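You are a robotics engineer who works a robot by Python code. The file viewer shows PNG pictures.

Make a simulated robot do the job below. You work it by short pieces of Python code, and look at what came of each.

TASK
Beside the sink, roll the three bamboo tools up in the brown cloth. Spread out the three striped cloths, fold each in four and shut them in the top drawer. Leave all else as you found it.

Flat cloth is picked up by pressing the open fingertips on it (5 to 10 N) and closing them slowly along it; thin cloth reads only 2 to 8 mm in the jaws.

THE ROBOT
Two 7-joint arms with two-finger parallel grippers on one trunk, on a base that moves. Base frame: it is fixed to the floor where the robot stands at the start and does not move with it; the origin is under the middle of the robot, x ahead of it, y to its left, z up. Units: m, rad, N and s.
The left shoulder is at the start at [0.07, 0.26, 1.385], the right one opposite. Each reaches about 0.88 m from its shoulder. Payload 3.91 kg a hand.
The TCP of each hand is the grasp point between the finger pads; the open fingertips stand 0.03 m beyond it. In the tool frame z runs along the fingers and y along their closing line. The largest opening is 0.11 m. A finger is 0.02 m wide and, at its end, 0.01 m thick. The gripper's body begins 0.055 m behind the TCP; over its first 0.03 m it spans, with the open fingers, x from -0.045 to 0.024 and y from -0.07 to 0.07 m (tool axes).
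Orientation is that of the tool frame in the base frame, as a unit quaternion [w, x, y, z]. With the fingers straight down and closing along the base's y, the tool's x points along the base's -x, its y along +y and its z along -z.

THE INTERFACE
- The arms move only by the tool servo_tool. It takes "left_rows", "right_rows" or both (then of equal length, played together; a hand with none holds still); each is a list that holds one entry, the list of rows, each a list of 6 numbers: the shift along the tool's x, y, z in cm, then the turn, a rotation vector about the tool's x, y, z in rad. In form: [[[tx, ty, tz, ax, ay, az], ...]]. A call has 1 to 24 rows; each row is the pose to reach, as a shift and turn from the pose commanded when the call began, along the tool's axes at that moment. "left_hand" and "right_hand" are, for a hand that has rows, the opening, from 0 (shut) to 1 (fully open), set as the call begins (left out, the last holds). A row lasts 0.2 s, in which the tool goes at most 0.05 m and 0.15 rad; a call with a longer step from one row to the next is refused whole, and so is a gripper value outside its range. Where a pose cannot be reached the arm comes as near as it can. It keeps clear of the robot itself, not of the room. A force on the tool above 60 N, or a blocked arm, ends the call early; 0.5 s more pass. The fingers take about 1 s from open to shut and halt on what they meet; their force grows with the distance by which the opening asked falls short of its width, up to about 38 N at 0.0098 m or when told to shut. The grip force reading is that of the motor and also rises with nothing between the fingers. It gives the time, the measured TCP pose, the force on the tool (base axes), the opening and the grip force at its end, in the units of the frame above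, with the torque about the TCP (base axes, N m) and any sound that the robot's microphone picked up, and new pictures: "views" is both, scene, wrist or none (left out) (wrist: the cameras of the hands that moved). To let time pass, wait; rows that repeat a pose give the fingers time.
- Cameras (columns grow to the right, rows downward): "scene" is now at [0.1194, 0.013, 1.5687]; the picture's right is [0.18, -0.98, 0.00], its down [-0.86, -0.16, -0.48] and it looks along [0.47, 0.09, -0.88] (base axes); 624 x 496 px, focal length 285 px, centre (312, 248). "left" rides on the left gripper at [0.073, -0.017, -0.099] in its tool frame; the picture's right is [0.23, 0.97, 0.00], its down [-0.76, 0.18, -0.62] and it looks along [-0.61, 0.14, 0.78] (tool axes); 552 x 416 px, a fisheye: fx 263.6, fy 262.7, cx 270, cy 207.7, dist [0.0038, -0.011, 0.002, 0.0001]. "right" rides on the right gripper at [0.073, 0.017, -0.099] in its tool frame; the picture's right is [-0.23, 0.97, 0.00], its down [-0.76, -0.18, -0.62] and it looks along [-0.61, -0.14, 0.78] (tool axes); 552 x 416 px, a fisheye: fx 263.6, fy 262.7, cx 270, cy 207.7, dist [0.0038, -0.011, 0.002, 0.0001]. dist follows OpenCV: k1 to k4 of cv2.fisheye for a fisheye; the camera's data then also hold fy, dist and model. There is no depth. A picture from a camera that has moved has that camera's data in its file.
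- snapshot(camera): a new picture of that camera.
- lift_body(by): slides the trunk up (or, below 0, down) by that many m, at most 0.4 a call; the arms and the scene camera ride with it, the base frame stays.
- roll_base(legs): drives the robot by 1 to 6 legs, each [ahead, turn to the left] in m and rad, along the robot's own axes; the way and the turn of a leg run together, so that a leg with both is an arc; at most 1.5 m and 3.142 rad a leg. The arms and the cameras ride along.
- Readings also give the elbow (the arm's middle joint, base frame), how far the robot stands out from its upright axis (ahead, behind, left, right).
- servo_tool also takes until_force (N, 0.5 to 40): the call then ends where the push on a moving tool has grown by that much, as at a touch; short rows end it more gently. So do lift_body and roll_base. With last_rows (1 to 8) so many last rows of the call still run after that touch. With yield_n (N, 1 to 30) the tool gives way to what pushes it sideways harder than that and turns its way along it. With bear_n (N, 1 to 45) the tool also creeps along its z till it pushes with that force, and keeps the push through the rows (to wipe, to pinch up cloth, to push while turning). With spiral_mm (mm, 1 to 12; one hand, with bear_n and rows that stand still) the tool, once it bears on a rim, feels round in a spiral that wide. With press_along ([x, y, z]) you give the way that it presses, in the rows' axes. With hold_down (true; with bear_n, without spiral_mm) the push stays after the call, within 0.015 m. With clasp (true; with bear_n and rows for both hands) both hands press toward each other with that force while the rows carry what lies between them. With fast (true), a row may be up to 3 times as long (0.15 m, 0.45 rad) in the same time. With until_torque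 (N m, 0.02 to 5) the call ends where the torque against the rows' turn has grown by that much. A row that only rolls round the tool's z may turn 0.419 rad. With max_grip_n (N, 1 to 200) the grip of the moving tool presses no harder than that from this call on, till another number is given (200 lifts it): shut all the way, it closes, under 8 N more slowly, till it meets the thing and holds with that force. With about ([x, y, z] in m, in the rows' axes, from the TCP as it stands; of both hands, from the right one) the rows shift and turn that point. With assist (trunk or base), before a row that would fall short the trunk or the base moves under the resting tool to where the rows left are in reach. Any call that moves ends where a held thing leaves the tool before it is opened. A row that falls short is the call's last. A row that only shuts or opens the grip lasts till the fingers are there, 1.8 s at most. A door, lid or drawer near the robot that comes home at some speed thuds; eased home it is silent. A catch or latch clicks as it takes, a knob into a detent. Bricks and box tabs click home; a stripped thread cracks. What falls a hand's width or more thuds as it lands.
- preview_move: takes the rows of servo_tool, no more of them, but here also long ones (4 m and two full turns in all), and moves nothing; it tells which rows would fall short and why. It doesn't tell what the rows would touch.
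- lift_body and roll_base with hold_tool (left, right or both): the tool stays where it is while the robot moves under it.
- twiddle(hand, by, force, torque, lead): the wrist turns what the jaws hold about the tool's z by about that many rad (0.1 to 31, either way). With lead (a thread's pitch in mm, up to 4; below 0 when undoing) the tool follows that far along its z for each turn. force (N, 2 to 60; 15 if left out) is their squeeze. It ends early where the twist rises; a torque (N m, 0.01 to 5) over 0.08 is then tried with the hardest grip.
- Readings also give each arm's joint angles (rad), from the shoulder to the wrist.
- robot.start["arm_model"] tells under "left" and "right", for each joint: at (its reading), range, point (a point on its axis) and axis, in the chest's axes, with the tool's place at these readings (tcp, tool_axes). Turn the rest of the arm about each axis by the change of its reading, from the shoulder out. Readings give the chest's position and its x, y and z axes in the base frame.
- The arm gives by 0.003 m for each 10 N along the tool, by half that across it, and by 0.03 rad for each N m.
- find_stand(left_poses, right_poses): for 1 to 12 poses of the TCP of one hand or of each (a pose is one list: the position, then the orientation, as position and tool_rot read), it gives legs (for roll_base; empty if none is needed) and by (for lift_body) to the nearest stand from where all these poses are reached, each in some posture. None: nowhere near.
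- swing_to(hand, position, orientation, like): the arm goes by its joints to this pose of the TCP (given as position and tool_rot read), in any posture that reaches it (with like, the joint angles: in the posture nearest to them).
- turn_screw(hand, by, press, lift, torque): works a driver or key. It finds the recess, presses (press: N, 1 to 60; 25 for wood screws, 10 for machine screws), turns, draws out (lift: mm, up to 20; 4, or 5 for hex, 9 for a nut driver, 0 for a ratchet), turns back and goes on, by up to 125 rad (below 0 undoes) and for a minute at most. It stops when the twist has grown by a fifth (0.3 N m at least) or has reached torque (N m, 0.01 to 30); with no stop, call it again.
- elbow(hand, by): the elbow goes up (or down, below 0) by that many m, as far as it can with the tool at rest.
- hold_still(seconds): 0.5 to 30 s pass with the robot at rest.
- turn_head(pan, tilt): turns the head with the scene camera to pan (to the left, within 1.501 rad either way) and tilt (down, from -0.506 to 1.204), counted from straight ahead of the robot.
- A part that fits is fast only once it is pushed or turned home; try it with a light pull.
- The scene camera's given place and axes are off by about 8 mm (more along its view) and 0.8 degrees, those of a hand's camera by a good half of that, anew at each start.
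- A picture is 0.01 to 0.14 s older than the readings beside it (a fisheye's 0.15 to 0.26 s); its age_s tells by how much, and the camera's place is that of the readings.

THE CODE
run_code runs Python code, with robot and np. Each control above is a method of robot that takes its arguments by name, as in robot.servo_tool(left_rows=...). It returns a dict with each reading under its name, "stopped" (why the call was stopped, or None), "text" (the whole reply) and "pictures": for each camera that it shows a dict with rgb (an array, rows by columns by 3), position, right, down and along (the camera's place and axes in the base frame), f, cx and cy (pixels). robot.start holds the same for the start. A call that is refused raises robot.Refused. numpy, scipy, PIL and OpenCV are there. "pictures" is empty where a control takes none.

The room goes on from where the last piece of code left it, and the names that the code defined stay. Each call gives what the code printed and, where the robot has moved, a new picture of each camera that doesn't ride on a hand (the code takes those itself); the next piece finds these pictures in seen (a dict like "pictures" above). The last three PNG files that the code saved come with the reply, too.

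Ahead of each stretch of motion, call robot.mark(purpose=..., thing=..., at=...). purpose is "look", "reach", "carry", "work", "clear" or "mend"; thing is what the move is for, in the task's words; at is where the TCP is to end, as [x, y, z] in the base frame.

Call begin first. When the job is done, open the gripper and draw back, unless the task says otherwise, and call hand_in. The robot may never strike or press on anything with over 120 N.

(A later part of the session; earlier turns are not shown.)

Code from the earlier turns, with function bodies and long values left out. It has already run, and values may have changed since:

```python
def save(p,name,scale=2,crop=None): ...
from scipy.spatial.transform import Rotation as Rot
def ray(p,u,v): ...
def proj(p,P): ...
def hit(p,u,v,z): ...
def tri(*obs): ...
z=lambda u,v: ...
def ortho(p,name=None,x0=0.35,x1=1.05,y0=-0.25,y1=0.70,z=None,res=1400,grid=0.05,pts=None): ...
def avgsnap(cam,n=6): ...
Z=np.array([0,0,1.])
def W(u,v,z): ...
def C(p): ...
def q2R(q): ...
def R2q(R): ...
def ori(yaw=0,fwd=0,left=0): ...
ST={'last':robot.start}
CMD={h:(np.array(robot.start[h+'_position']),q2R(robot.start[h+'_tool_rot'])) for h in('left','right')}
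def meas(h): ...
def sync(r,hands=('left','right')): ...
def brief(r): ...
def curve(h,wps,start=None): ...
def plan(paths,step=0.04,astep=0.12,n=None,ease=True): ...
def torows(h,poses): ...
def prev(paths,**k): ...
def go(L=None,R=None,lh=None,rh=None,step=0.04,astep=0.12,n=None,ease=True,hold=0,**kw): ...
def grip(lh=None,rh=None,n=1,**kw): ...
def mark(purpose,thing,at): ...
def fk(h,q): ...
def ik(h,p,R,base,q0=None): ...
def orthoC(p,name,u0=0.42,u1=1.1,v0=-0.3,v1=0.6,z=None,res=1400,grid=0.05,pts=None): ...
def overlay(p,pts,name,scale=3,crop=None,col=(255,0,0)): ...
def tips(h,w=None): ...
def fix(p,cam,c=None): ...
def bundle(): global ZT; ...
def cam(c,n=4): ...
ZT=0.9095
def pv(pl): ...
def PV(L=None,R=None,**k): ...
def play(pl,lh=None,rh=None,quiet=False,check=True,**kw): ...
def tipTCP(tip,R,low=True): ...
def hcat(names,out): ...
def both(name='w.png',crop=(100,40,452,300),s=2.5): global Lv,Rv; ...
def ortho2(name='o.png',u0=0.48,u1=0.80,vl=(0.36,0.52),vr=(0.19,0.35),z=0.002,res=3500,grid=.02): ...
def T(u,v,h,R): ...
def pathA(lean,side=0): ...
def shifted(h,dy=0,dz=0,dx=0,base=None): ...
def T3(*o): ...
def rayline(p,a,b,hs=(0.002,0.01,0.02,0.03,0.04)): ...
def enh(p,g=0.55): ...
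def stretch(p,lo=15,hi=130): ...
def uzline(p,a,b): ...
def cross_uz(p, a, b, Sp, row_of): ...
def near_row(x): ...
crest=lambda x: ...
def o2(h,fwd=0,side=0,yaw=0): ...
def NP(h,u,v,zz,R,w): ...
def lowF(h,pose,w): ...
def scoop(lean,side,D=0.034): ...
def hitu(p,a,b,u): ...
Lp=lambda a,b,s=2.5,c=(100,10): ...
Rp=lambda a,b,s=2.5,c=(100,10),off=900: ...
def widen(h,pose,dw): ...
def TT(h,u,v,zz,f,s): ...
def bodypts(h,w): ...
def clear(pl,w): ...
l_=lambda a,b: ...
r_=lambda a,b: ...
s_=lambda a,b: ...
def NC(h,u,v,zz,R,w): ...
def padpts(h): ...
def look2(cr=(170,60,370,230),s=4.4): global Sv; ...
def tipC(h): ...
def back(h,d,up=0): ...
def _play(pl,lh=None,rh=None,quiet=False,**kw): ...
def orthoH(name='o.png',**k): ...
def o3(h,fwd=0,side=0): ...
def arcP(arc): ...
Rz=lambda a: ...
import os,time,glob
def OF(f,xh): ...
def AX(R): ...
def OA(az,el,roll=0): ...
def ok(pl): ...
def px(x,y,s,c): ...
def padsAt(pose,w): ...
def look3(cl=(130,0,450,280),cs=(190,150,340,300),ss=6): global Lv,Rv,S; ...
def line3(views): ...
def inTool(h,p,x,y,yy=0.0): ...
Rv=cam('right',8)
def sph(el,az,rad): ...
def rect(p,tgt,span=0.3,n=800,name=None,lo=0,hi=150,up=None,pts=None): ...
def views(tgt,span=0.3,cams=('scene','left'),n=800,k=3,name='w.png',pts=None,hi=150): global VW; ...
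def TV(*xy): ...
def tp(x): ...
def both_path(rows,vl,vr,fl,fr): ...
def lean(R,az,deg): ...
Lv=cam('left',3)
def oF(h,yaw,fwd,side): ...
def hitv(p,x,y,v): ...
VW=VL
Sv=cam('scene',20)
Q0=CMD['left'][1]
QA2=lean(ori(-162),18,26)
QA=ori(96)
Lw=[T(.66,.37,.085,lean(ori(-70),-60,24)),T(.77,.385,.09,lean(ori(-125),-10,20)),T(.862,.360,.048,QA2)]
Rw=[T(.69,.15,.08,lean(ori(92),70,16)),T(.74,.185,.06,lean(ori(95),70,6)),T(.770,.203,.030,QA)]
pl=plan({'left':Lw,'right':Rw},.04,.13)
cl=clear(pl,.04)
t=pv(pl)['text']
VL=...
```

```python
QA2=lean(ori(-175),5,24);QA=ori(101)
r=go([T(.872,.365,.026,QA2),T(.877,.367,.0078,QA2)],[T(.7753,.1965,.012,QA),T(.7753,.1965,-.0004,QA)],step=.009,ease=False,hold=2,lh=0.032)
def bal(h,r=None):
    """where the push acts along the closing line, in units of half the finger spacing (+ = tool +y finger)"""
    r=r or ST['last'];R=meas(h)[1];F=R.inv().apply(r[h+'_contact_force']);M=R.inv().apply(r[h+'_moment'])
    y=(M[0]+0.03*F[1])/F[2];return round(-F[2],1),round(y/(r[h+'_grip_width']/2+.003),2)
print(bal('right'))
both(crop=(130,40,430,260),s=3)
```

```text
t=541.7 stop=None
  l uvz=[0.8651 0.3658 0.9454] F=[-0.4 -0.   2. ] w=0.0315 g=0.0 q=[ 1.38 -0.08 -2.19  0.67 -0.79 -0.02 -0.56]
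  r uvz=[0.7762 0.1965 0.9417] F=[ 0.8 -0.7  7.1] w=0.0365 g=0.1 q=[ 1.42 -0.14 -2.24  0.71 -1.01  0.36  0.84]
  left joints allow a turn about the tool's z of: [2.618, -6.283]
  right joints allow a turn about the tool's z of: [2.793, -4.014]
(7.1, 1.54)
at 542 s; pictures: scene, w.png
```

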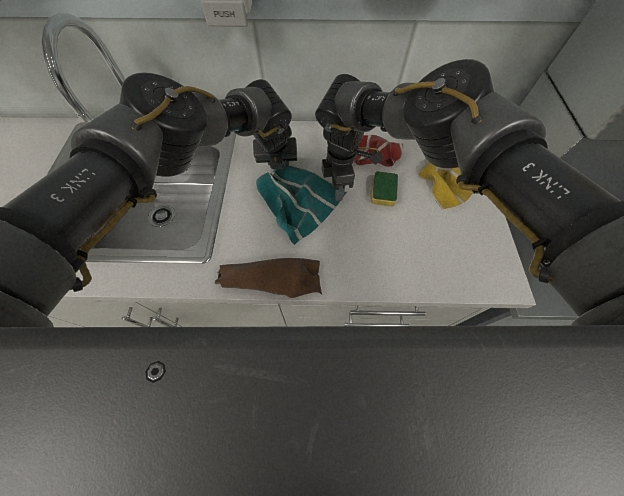

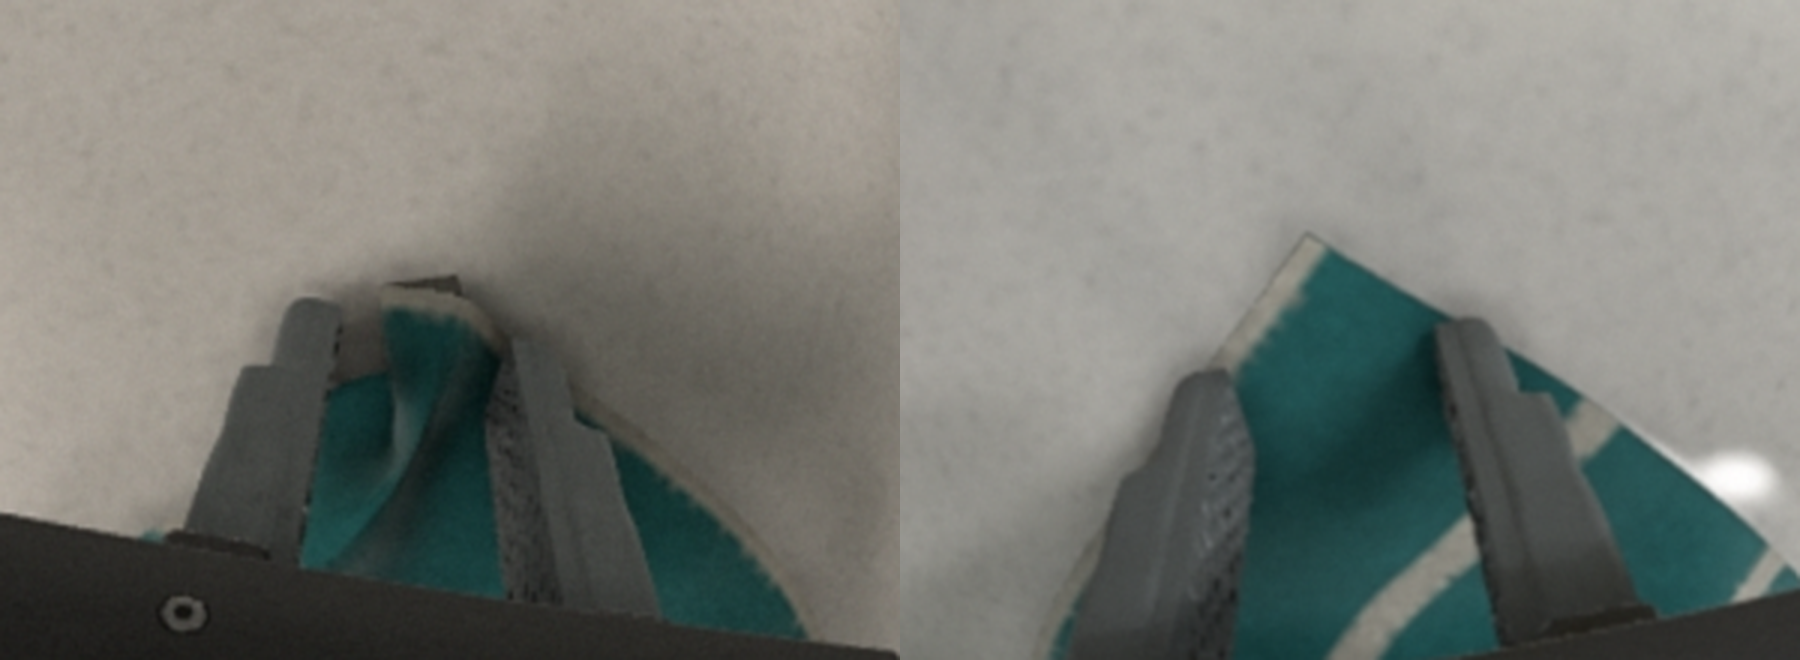

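```python
print(C(meas('right')[1].apply([0,1,0])).round(4),C(CMD['right'][1].apply([0,1,0])).round(4))
def tiltx(h,deg):
    """turn about tool x at the fingertips; deg>0 lowers the +y finger"""
    p,R=CMD[h];R2=R*Rot.from_rotvec([np.radians(deg),0,0]);return (p+R.apply([0,0,.03])-R2.apply([0,0,.03]),R2)
b=tiltx('right',-0.55);print(C(b[1].apply([0,1,0])).round(4))
r=play({'right':[b]*2});print(bal('right'),C(meas('right')[1].apply([0,1,0])).round(4))
```

```text
[-0.9819 -0.1896 -0.0028] [-0.9816 -0.1908  0.    ]
[-0.9816 -0.1908  0.0096]
t=542.3 stop=None
  l uvz=[0.8651 0.3659 0.9455] F=[ 0.2 -0.   1.4] w=0.0319 g=0.1 q=[ 1.38 -0.08 -2.19  0.67 -0.79 -0.02 -0.56]
  r uvz=[0.7766 0.1965 0.9417] F=[-0.2 -0.6  7. ] w=0.0365 g=0.1 q=[ 1.42 -0.15 -2.25  0.69 -1.01  0.38  0.83]
  right joints allow a turn about the tool's z of: [2.967, -4.014]
(7.0, 0.7) [-0.9818 -0.1896  0.0056]
at 542 s; pictures: scene
```

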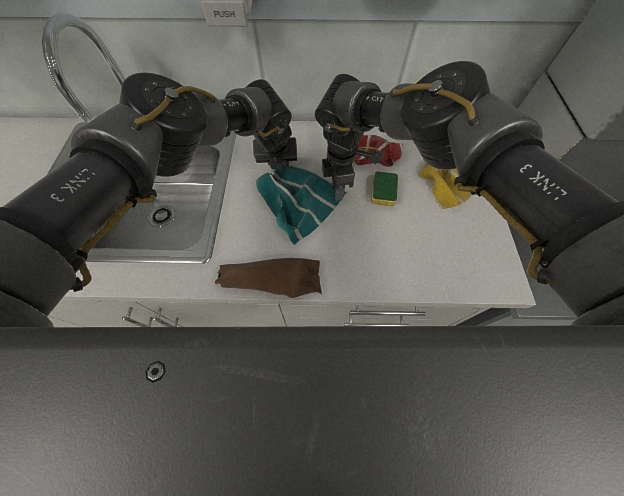

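```python
b=tiltx('right',-0.3);a=(CMD['left'][0]+Z*.0015,CMD['left'][1])
mark('work','two corners of the teal striped cloth',b[0])
r=play({'left':[a]*3,'right':[b]*3},lh=0,rh=0,max_grip_n=7.5)
time.sleep(0.3)
both(crop=(130,40,430,260),s=3)
```

```text
t=544.2 stop=None
  l uvz=[0.865  0.3654 0.9474] F=[-1.1 -1.7  1.8] w=0.0023 g=31.6 q=[ 1.39 -0.08 -2.19  0.69 -0.79 -0.03 -0.56]
  r uvz=[0.7776 0.1976 0.9418] F=[1.5 2.3 5.6] w=0.0114 g=1.6 q=[ 1.42 -0.16 -2.25  0.66 -1.02  0.4   0.82]
  left joints allow a turn about the tool's z of: [2.618, -6.283]
  right joints allow a turn about the tool's z of: [2.618, -4.014]
at 545 s; pictures: scene, w.png
```

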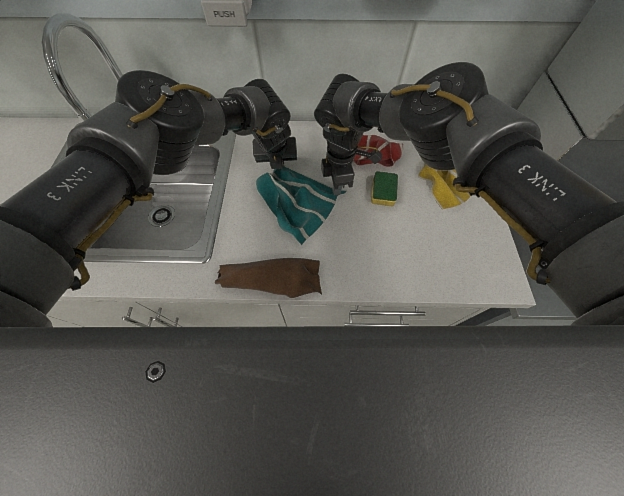

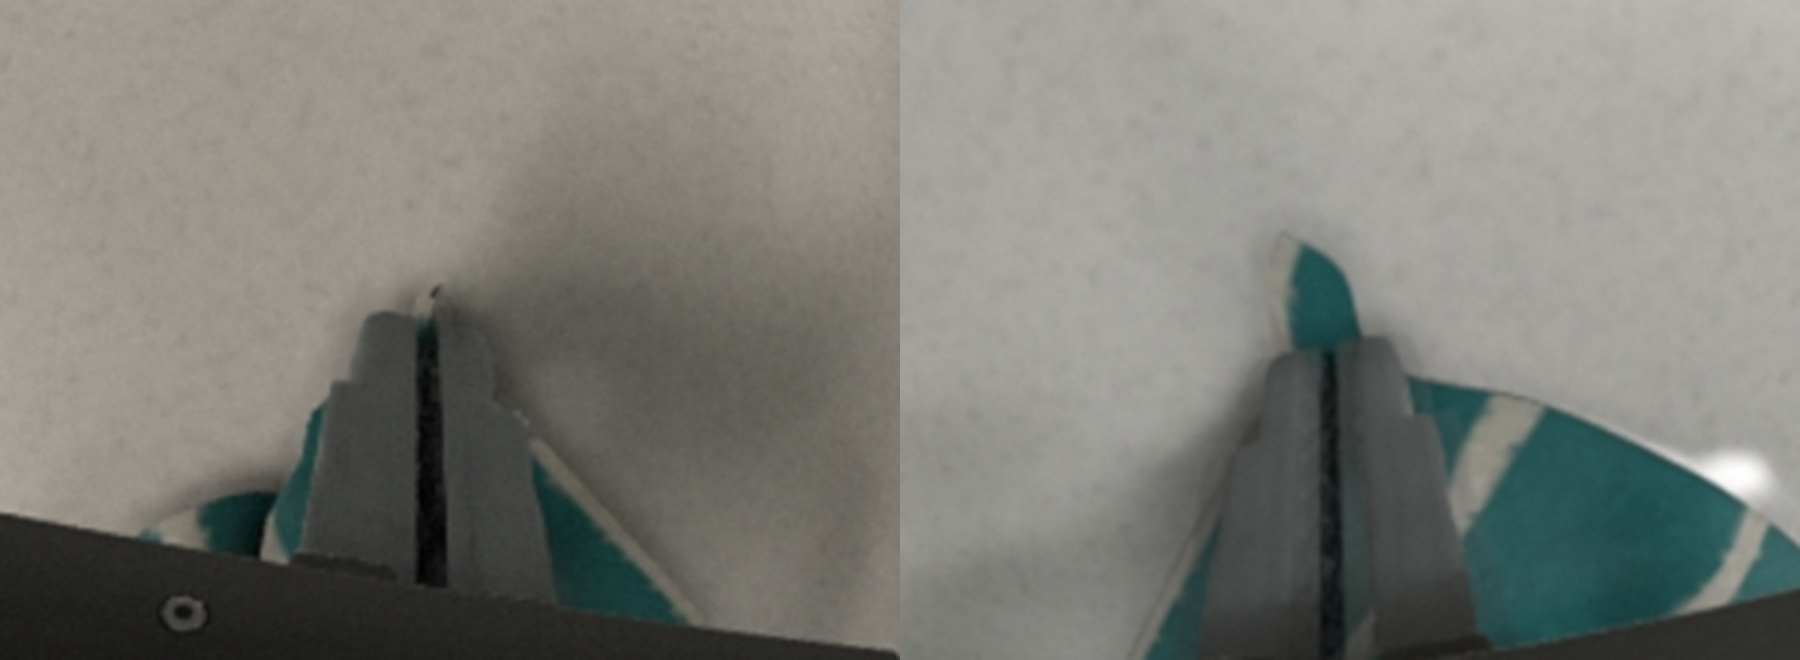

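```python
def pair(cu,cv,z,az,sep,QL,QR):
    d=np.array([np.cos(np.radians(az)),np.sin(np.radians(az))])*sep/2
    return T(cu+d[0],cv+d[1],z,QL),T(cu-d[0],cv-d[1],z,QR)
wp=[pair(.815,.284,.035,60,.193,lean(ori(-172),5,24),lean(ori(103),30,5)),
    pair(.755,.31,.14,72,.192,lean(ori(-155),-15,18),lean(ori(116),50,12)),
    pair(.68,.34,.24,85,.193,lean(ori(-140),-50,16),lean(ori(130),60,16)),
    pair(.635,.355,.295,90,.195,lean(ori(-135),-70,16),lean(ori(135),70,16))]
pl=plan({'left':[w[0] for w in wp],'right':[w[1] for w in wp]},.03,.1);print(len(pl['left']),pv(pl)['text'][:300])
mark('work','spread out the teal striped cloth',wp[-1][1][0])
r=play(pl,max_grip_n=20)
time.sleep(1.5)
Sv=cam('scene',10);save(stretch(Sv,10,190),'s.png',5,(180,130,380,330))
both(crop=(0,0,552,416),s=1.6)
```

```text
15 every row is in reach
t=549.0 stop=None
  l uvz=[0.6338 0.4598 1.2329] F=[-0.3  0.1  0.5] w=0.0027 g=17.6 q=[ 1.95  0.7  -1.74  2.05 -1.22  0.26  0.61]
  r uvz=[0.6314 0.2495 1.2325] F=[0.8 0.5 0.3] w=0.0000 g=29.6 q=[ 1.96  0.23 -1.73  1.91 -1.13  0.18  0.99]
  left joints allow a turn about the tool's z of: [3.665, -2.269]
  right joints allow a turn about the tool's z of: [2.094, -4.189]
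at 553 s; pictures: scene, s.png, w.png
```

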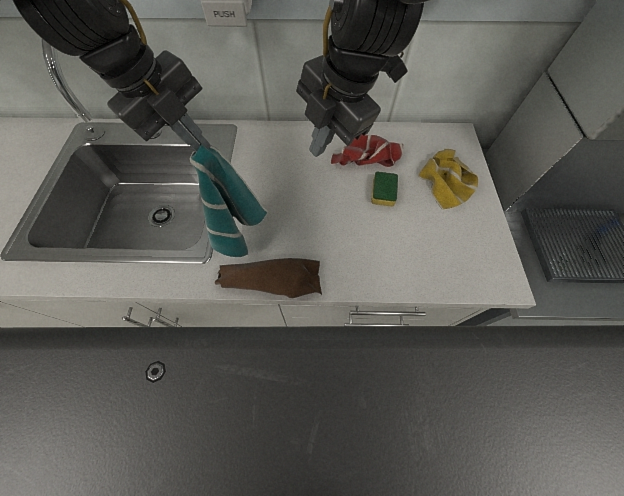

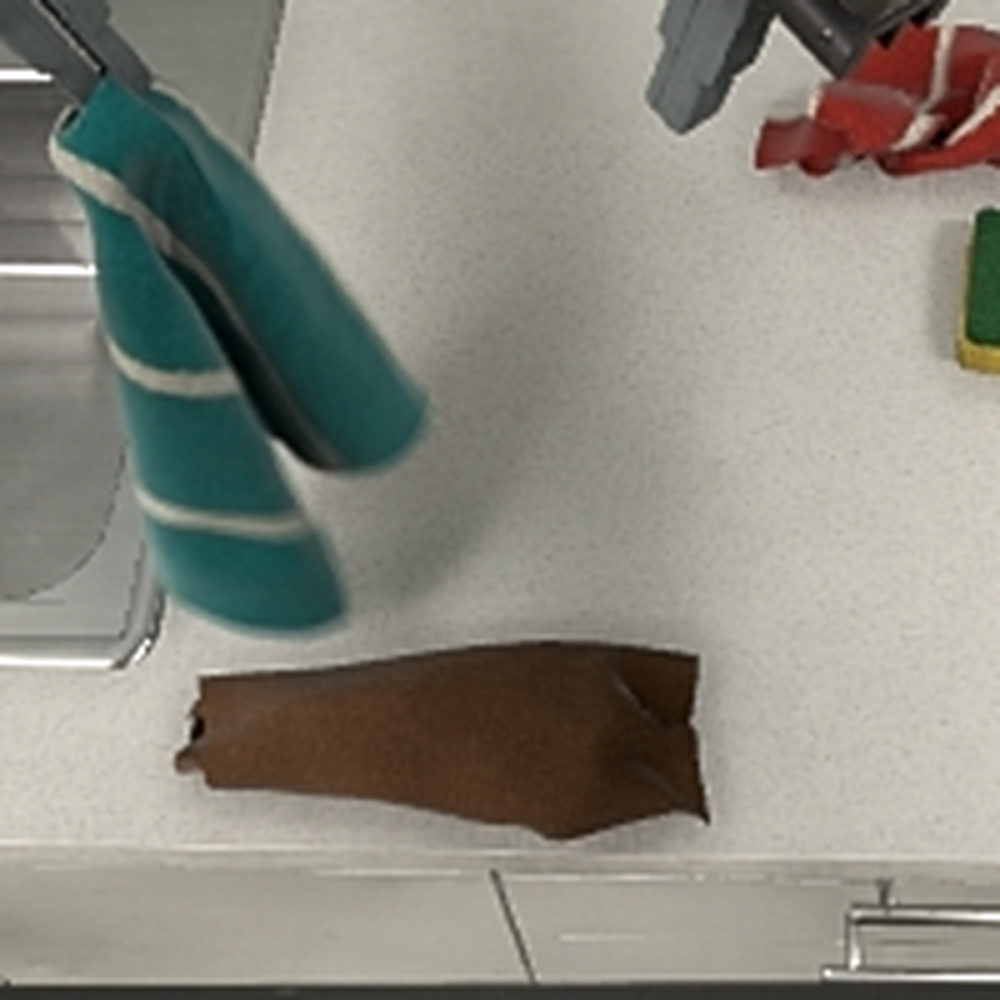

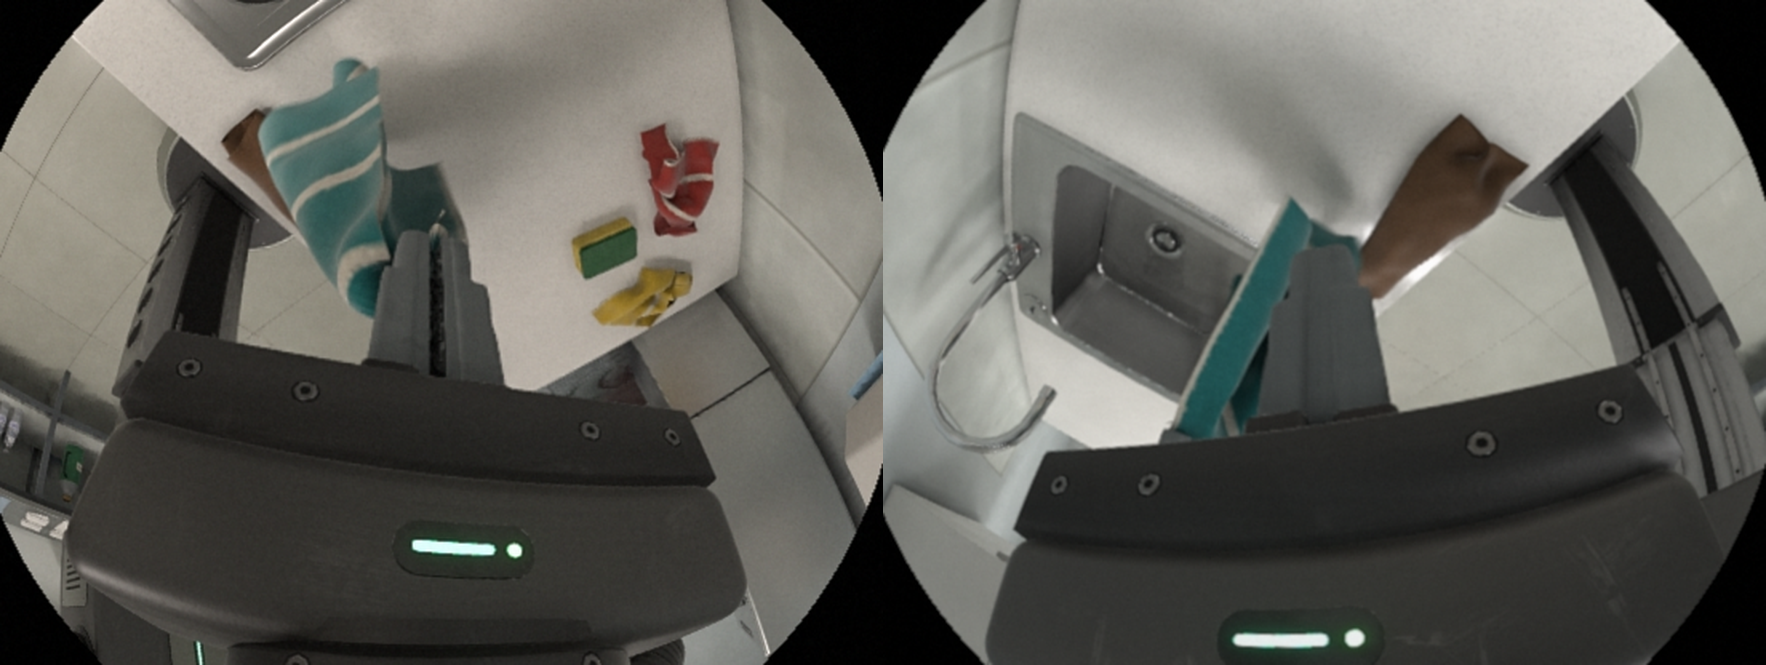

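```python
views((0.66,0.42,0.10),0.30,('scene','right','left'),640,k=6,hi=190)
```

```text
at 555 s; pictures: w.png
```

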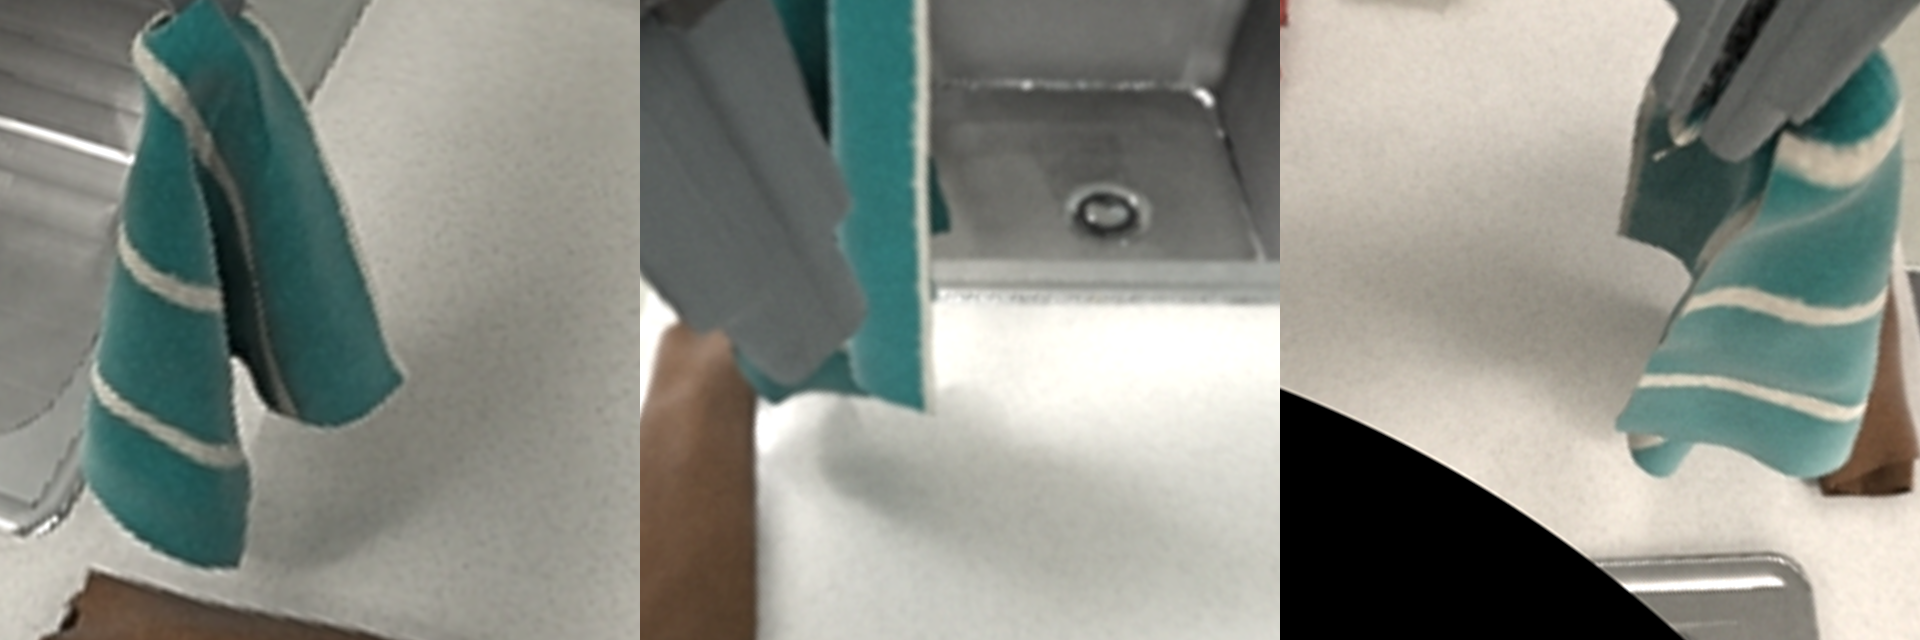

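```python
print('A',TV((408,376),(934,414),(1618,234)))
print('A2',TV((408,376),(934,414)),TV((934,414),(1618,234)))
print('low edge',TV((350,424),(860,392)),TV((350,424),(1680,262)))
print('D?',TV((1618,430),(948,232)))
print('white edge mid',TV((335,180),(928,150)),TV((335,180),(1637,130)))
```

```text
A (array([0.6493, 0.3714, 0.0943]), [0.0004, 0.0003, 0.0003])
A2 (array([0.6493, 0.3717, 0.0938]), [0.0003, 0.0003]) (array([0.6494, 0.3712, 0.0943]), [0.0001, 0.0001])
low edge (array([0.6158, 0.3866, 0.0905]), [0.0014, 0.0014]) (array([0.6181, 0.3869, 0.0903]), [0.0013, 0.0013])
D? (array([0.6535, 0.4739, 0.1048]), [0.0003, 0.0003])
white edge mid (array([0.649 , 0.4087, 0.2098]), [0.0008, 0.0008]) (array([0.6454, 0.405 , 0.2184]), [0.0029, 0.0029])
at 555 s; pictures: none, as the robot has not moved
```

```python
Q0=CMD['left'][1];RZ=lambda a:Rot.from_rotvec(Z*np.radians(a))
Lw=[T(.655,.445,.335,RZ(-25)*Q0),T(.695,.42,.355,RZ(-62)*Q0)]
Rw=[T(.635,.255,.23,lean(ori(112),85,45)),T(.63,.285,.16,o2('right',0,76))]
pl=plan({'left':Lw,'right':Rw},.03,.11);print(len(pl['left']),clear(pl,.024),pv(pl)['text'][:300])
mark('mend','corner of the teal striped cloth',T(.633,.385,.16,o2('right',0,76))[0])
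r=play(pl,rh=0.024)
r=robot.hold_still(seconds=2.0);ST['last']=r
views((0.635,0.38,0.16),0.22,('scene','right','left'),640,k=4,hi=190)
```

```text
14 {'left': (0.293, 0.3599), 'right': (0.1503, 0.0925)} every row is in reach
t=558.6 stop=None
  l uvz=[0.6997 0.4268 1.2935] F=[-0.3  0.1  0.6] w=0.0027 g=17.7 q=[ 2.16  0.32 -2.11  1.45 -1.18  0.85 -0.74]
  r uvz=[0.6303 0.2563 1.0756] F=[1.  0.4 0.4] w=0.0239 g=0.1 q=[ 1.04  0.63 -1.57  1.77 -0.21  0.28  0.96]
  left joints allow a turn about the tool's z of: [2.443, -3.84]
  right joints allow a turn about the tool's z of: [2.269, -4.189]
at 561 s; pictures: scene, w.png
```

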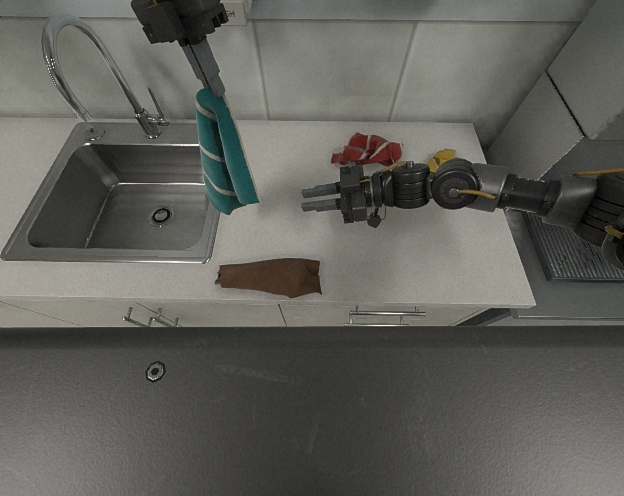

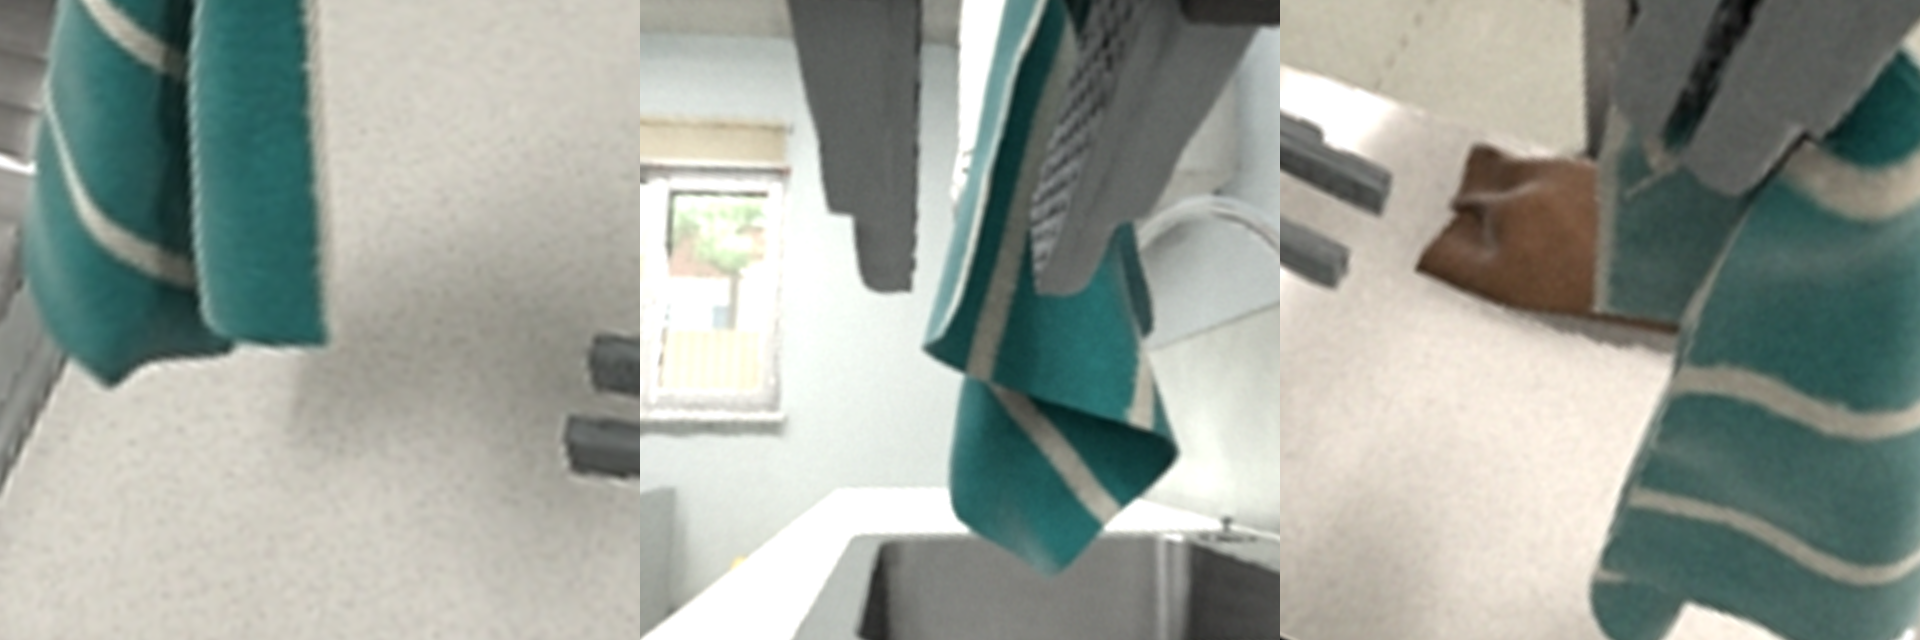

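```python
A_=TV((334,343),(945,332),(1595,310));print(A_)
print(TV((230,340),(925,347)),TV((325,150),(990,160)))
```

```text
(array([0.6298, 0.3747, 0.1551]), [0.0014, 0.0003, 0.0013])
(array([0.6229, 0.4084, 0.1537]), [0.001, 0.001]) (array([0.6494, 0.3853, 0.2234]), [0.0038, 0.0038])
at 561 s; pictures: none, as the robot has not moved
```

```python
QG=o2('right',-15,80,10);zg=QG.apply([0,0,1]);print(AX(QG))
g=T(.6288,.3916,.1627,QG)
pl=plan({'right':[(g[0]-zg*.06,QG),(g[0]-zg*.02,QG),g]},.02,.1);print(clear(pl,.024))
r=play(pl,quiet=True)
views((0.63,0.385,0.16),0.10,('scene','right'),640,k=2,hi=190)
r=grip(rh=0,n=3,max_grip_n=25,check=False)
views((0.63,0.385,0.16),0.10,('scene','right'),640,k=2,hi=190,name='w2.png')
```

```text
[[-0.22 -0.22 -0.95]
 [-0.95 -0.17  0.26]
 [-0.22  0.96 -0.17]]
{'right': (0.1479, 0.0873)}
t=565.7 stop=None
  l uvz=[0.6998 0.4268 1.2935] F=[0.2 0.5 0.4] w=0.0027 g=18.1 q=[ 2.16  0.32 -2.11  1.45 -1.18  0.85 -0.74]
  r uvz=[0.6356 0.3623 1.0774] F=[0.9 0.3 0.2] w=0.0019 g=23.0 q=[ 1.06  0.32 -1.55  1.45 -0.3   0.51  1.18]
  right joints allow a turn about the tool's z of: [2.443, -4.712]
at 566 s; pictures: scene, w.png, w2.png
```

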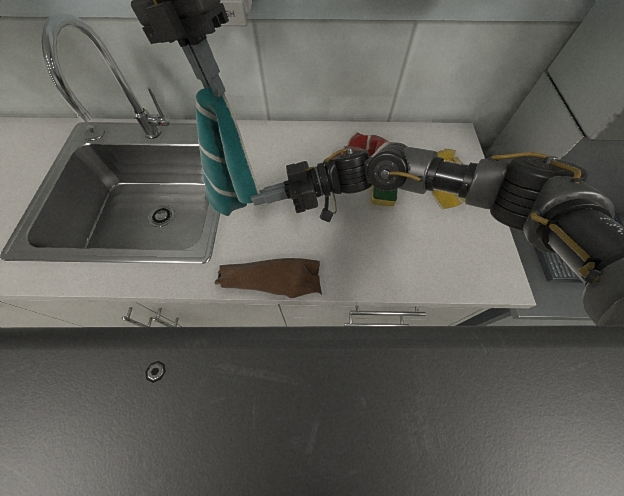

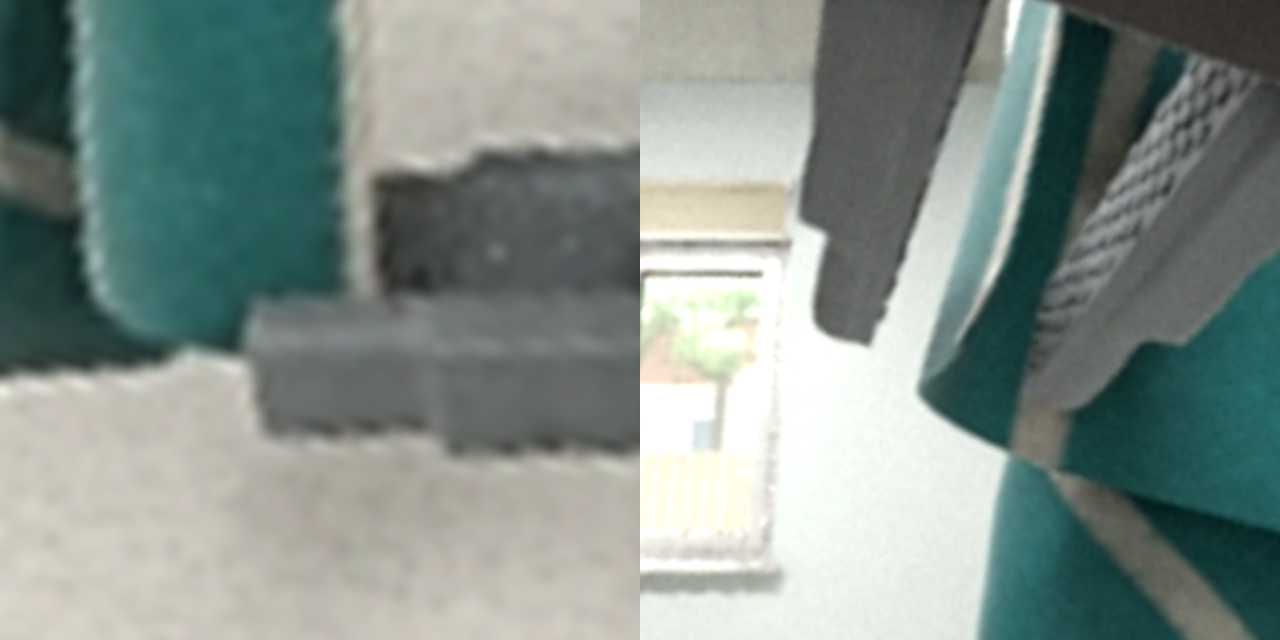

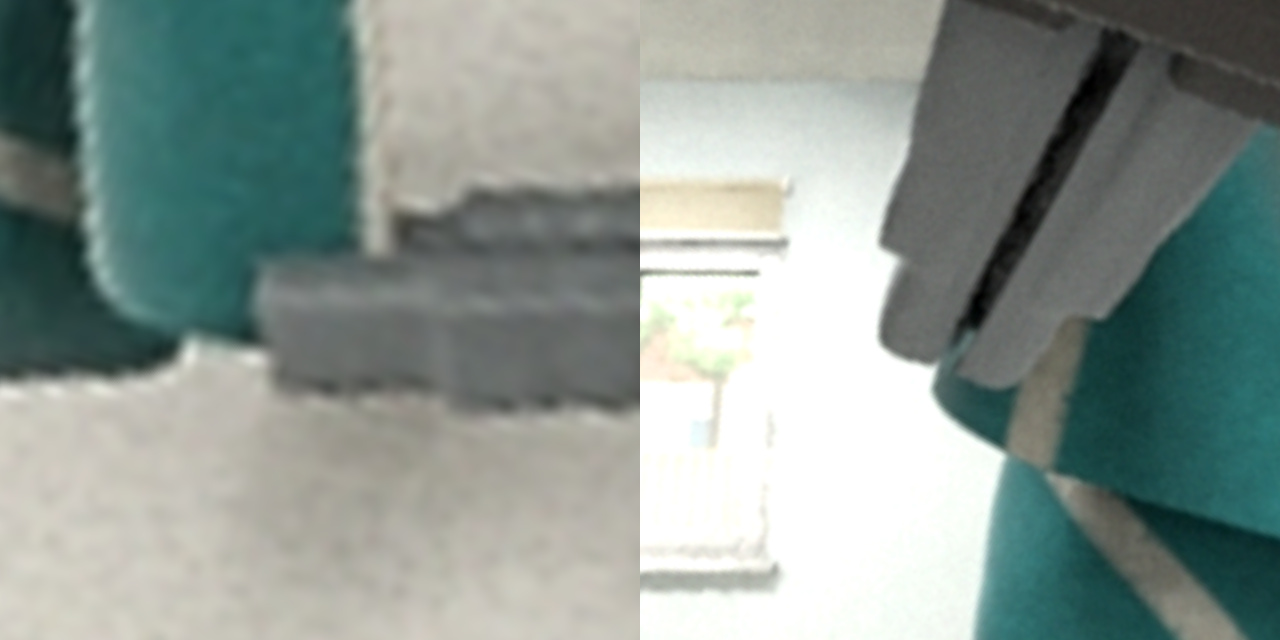

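```python
Lw=[T(.675,.435,.335,lean(ori(-190),-120,16)),T(.64,.45,.31,lean(ori(-175),-100,17)),T(.615,.455,.29,lean(ori(-165),-85,18))]
Rw=[T(.625,.315,.18,o2('right',-10,62,6)),T(.618,.262,.24,o2('right',-5,38,2)),T(.615,.250,.29,o2('right',0,18))]
pl=plan({'left':Lw,'right':Rw},.025,.11)
print([round(np.linalg.norm(tp(a)-tp(b)),3) for a,b in zip(pl['left'],pl['right'])])
mark('work','spread out the teal striped cloth',Rw[-1][0])
r=play(pl)
time.sleep(1.0)
Sv=cam('scene',6);save(stretch(Sv,10,190),'s.png',5,(170,110,370,310))
views((0.615,0.35,0.16),0.4,('left','right'),800,k=3,hi=190)
```

```text
[0.204, 0.202, 0.202, 0.202, 0.202, 0.202, 0.203, 0.202, 0.2, 0.201, 0.203, 0.205]
t=569.3 stop=None
  l uvz=[0.6131 0.4649 1.2291] F=[-0.4 -0.   0.5] w=0.0027 g=17.9 q=[ 2.04  0.73 -1.9   2.1  -1.07  0.34  0.1 ]
  r uvz=[0.6147 0.2412 1.2282] F=[0.8 0.8 0.1] w=0.0019 g=23.3 q=[ 1.9   0.3  -1.68  1.94 -1.12  0.24  1.75]
  left joints allow a turn about the tool's z of: [3.142, -2.793]
  right joints allow a turn about the tool's z of: [1.222, -4.887]
at 572 s; pictures: scene, s.png, w.png
```

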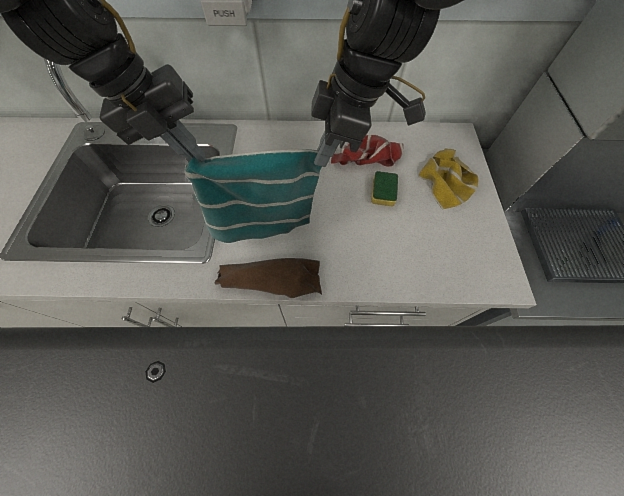

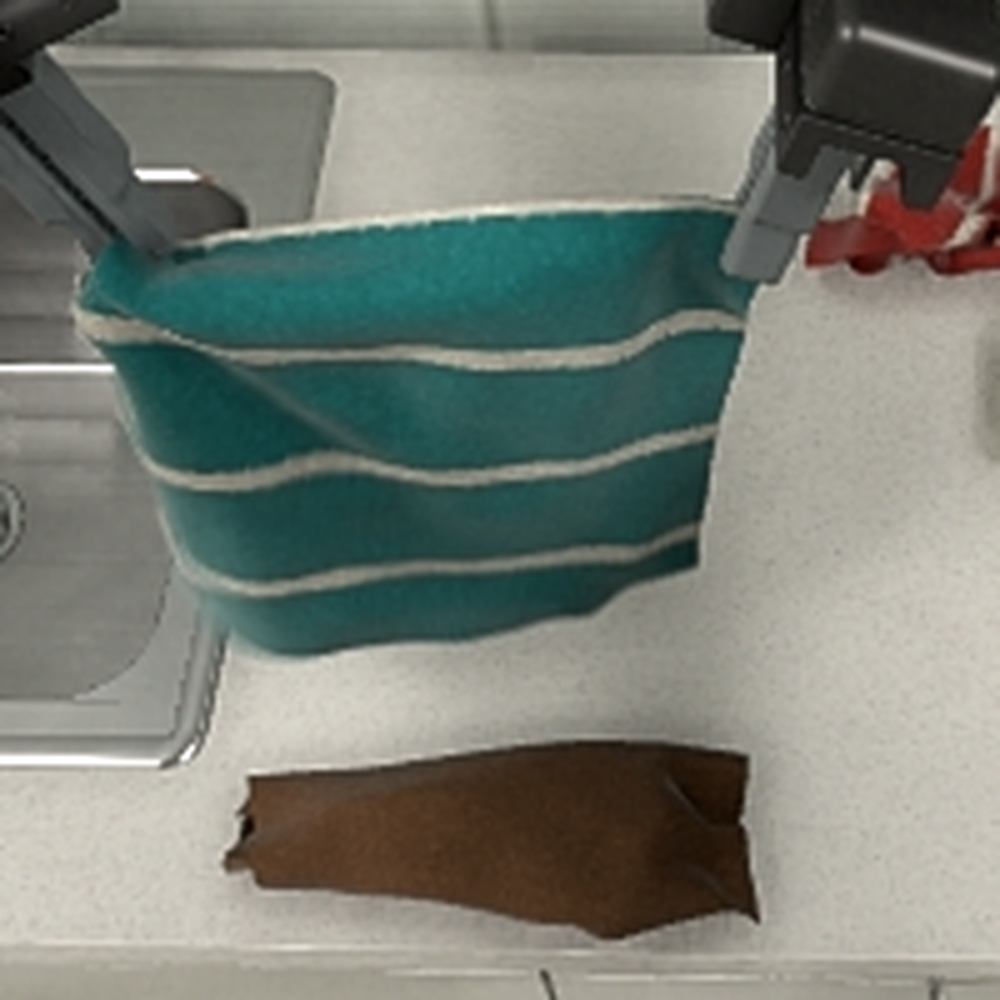

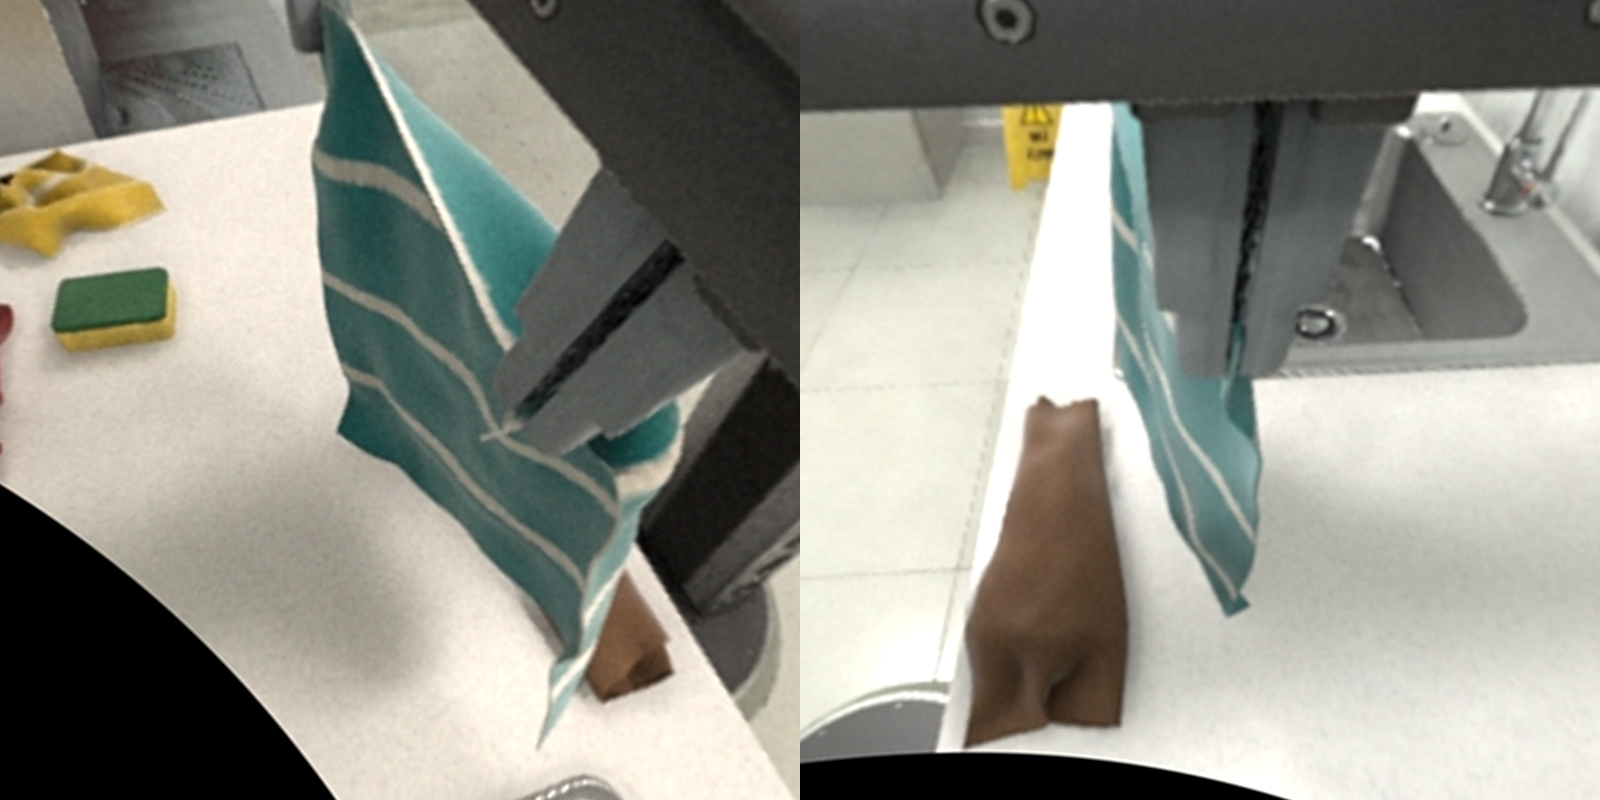

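```python
S_=lambda x,y:(Sv,170+x/5,110+y/5)
print('BR',T3(S_(697,568),(VW['left'],338,433),(VW['right'],1228-800,615)))
print('BL?',T3(S_(285,657),(VW['left'],565,655)),T3(S_(205,600),(VW['left'],538,748)))
views((0.62,0.45,0.10),0.22,('scene','left'),800,k=6,hi=190)
```

```text
BR (array([0.6339, 0.2804, 0.0535]), [0.0082, 0.0062, 0.0084])
BL? (array([0.5703, 0.4662, 0.0754]), [0.0059, 0.0059]) (array([0.6005, 0.5037, 0.0781]), [0.0015, 0.0015])
at 572 s; pictures: w.png
```

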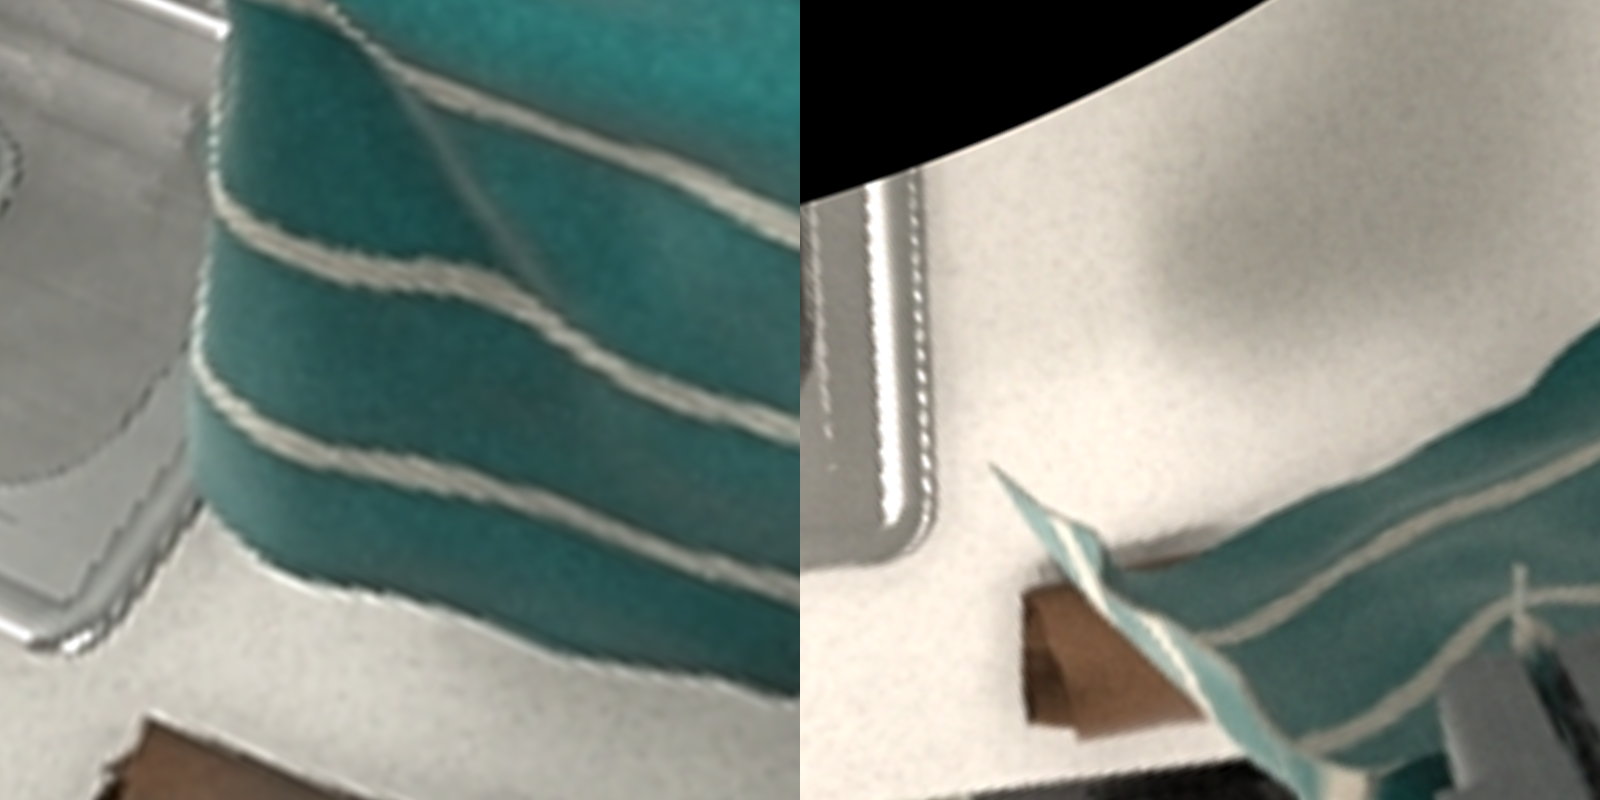

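```python
path=[(.628,.235,-.012),(.69,.188,-.018),(.76,.118,-.02),(.815,.055,-.02),(.838,.012,-.02)]
Lw=[T(u,.455+dv,z,lean(ori(-168),az,l_)) for (u,z,dv),(az,l_) in zip(path,[(-85,17),(-70,15),(-50,14),(-25,14),(-15,15)])]
Rw=[T(u,.248+dv,z,o2('right',f_,18)) for (u,z,dv),f_ in zip(path,[0,2,8,15,19])]
pl=plan({'left':Lw,'right':Rw},.022,.11);print(len(pl['left']),clear(pl,.003),pv(pl)['text'][:200])
mark('work','spread out the teal striped cloth',Rw[-1][0])
r=play(pl)
Sv=cam('scene',10);orthoC(stretch(Sv,10,170),'o.png',0.54,0.92,0.16,0.54,z=ZT+.002,res=2600,grid=.02)
both(crop=(60,0,500,330),s=2)
```

```text
18 {'left': (0.0094, 0.0755), 'right': (0.0066, 0.0586)} every row is in reach
t=575.7 stop=None
  l uvz=[0.8303 0.4368 0.9512] F=[-0.  -0.9  1.8] w=0.0027 g=17.5 q=[ 1.47  0.17 -2.18  0.96 -0.77  0.09 -0.44]
  r uvz=[0.8285 0.2195 0.9497] F=[0.7 1.8 0.1] w=0.0019 g=23.1 q=[ 1.39  0.11 -2.03  0.99 -0.62  0.    0.95]
  left joints allow a turn about the tool's z of: [2.793, -6.283]
  right joints allow a turn about the tool's z of: [4.189, -4.363]
at 576 s; pictures: scene, o.png, w.png
```

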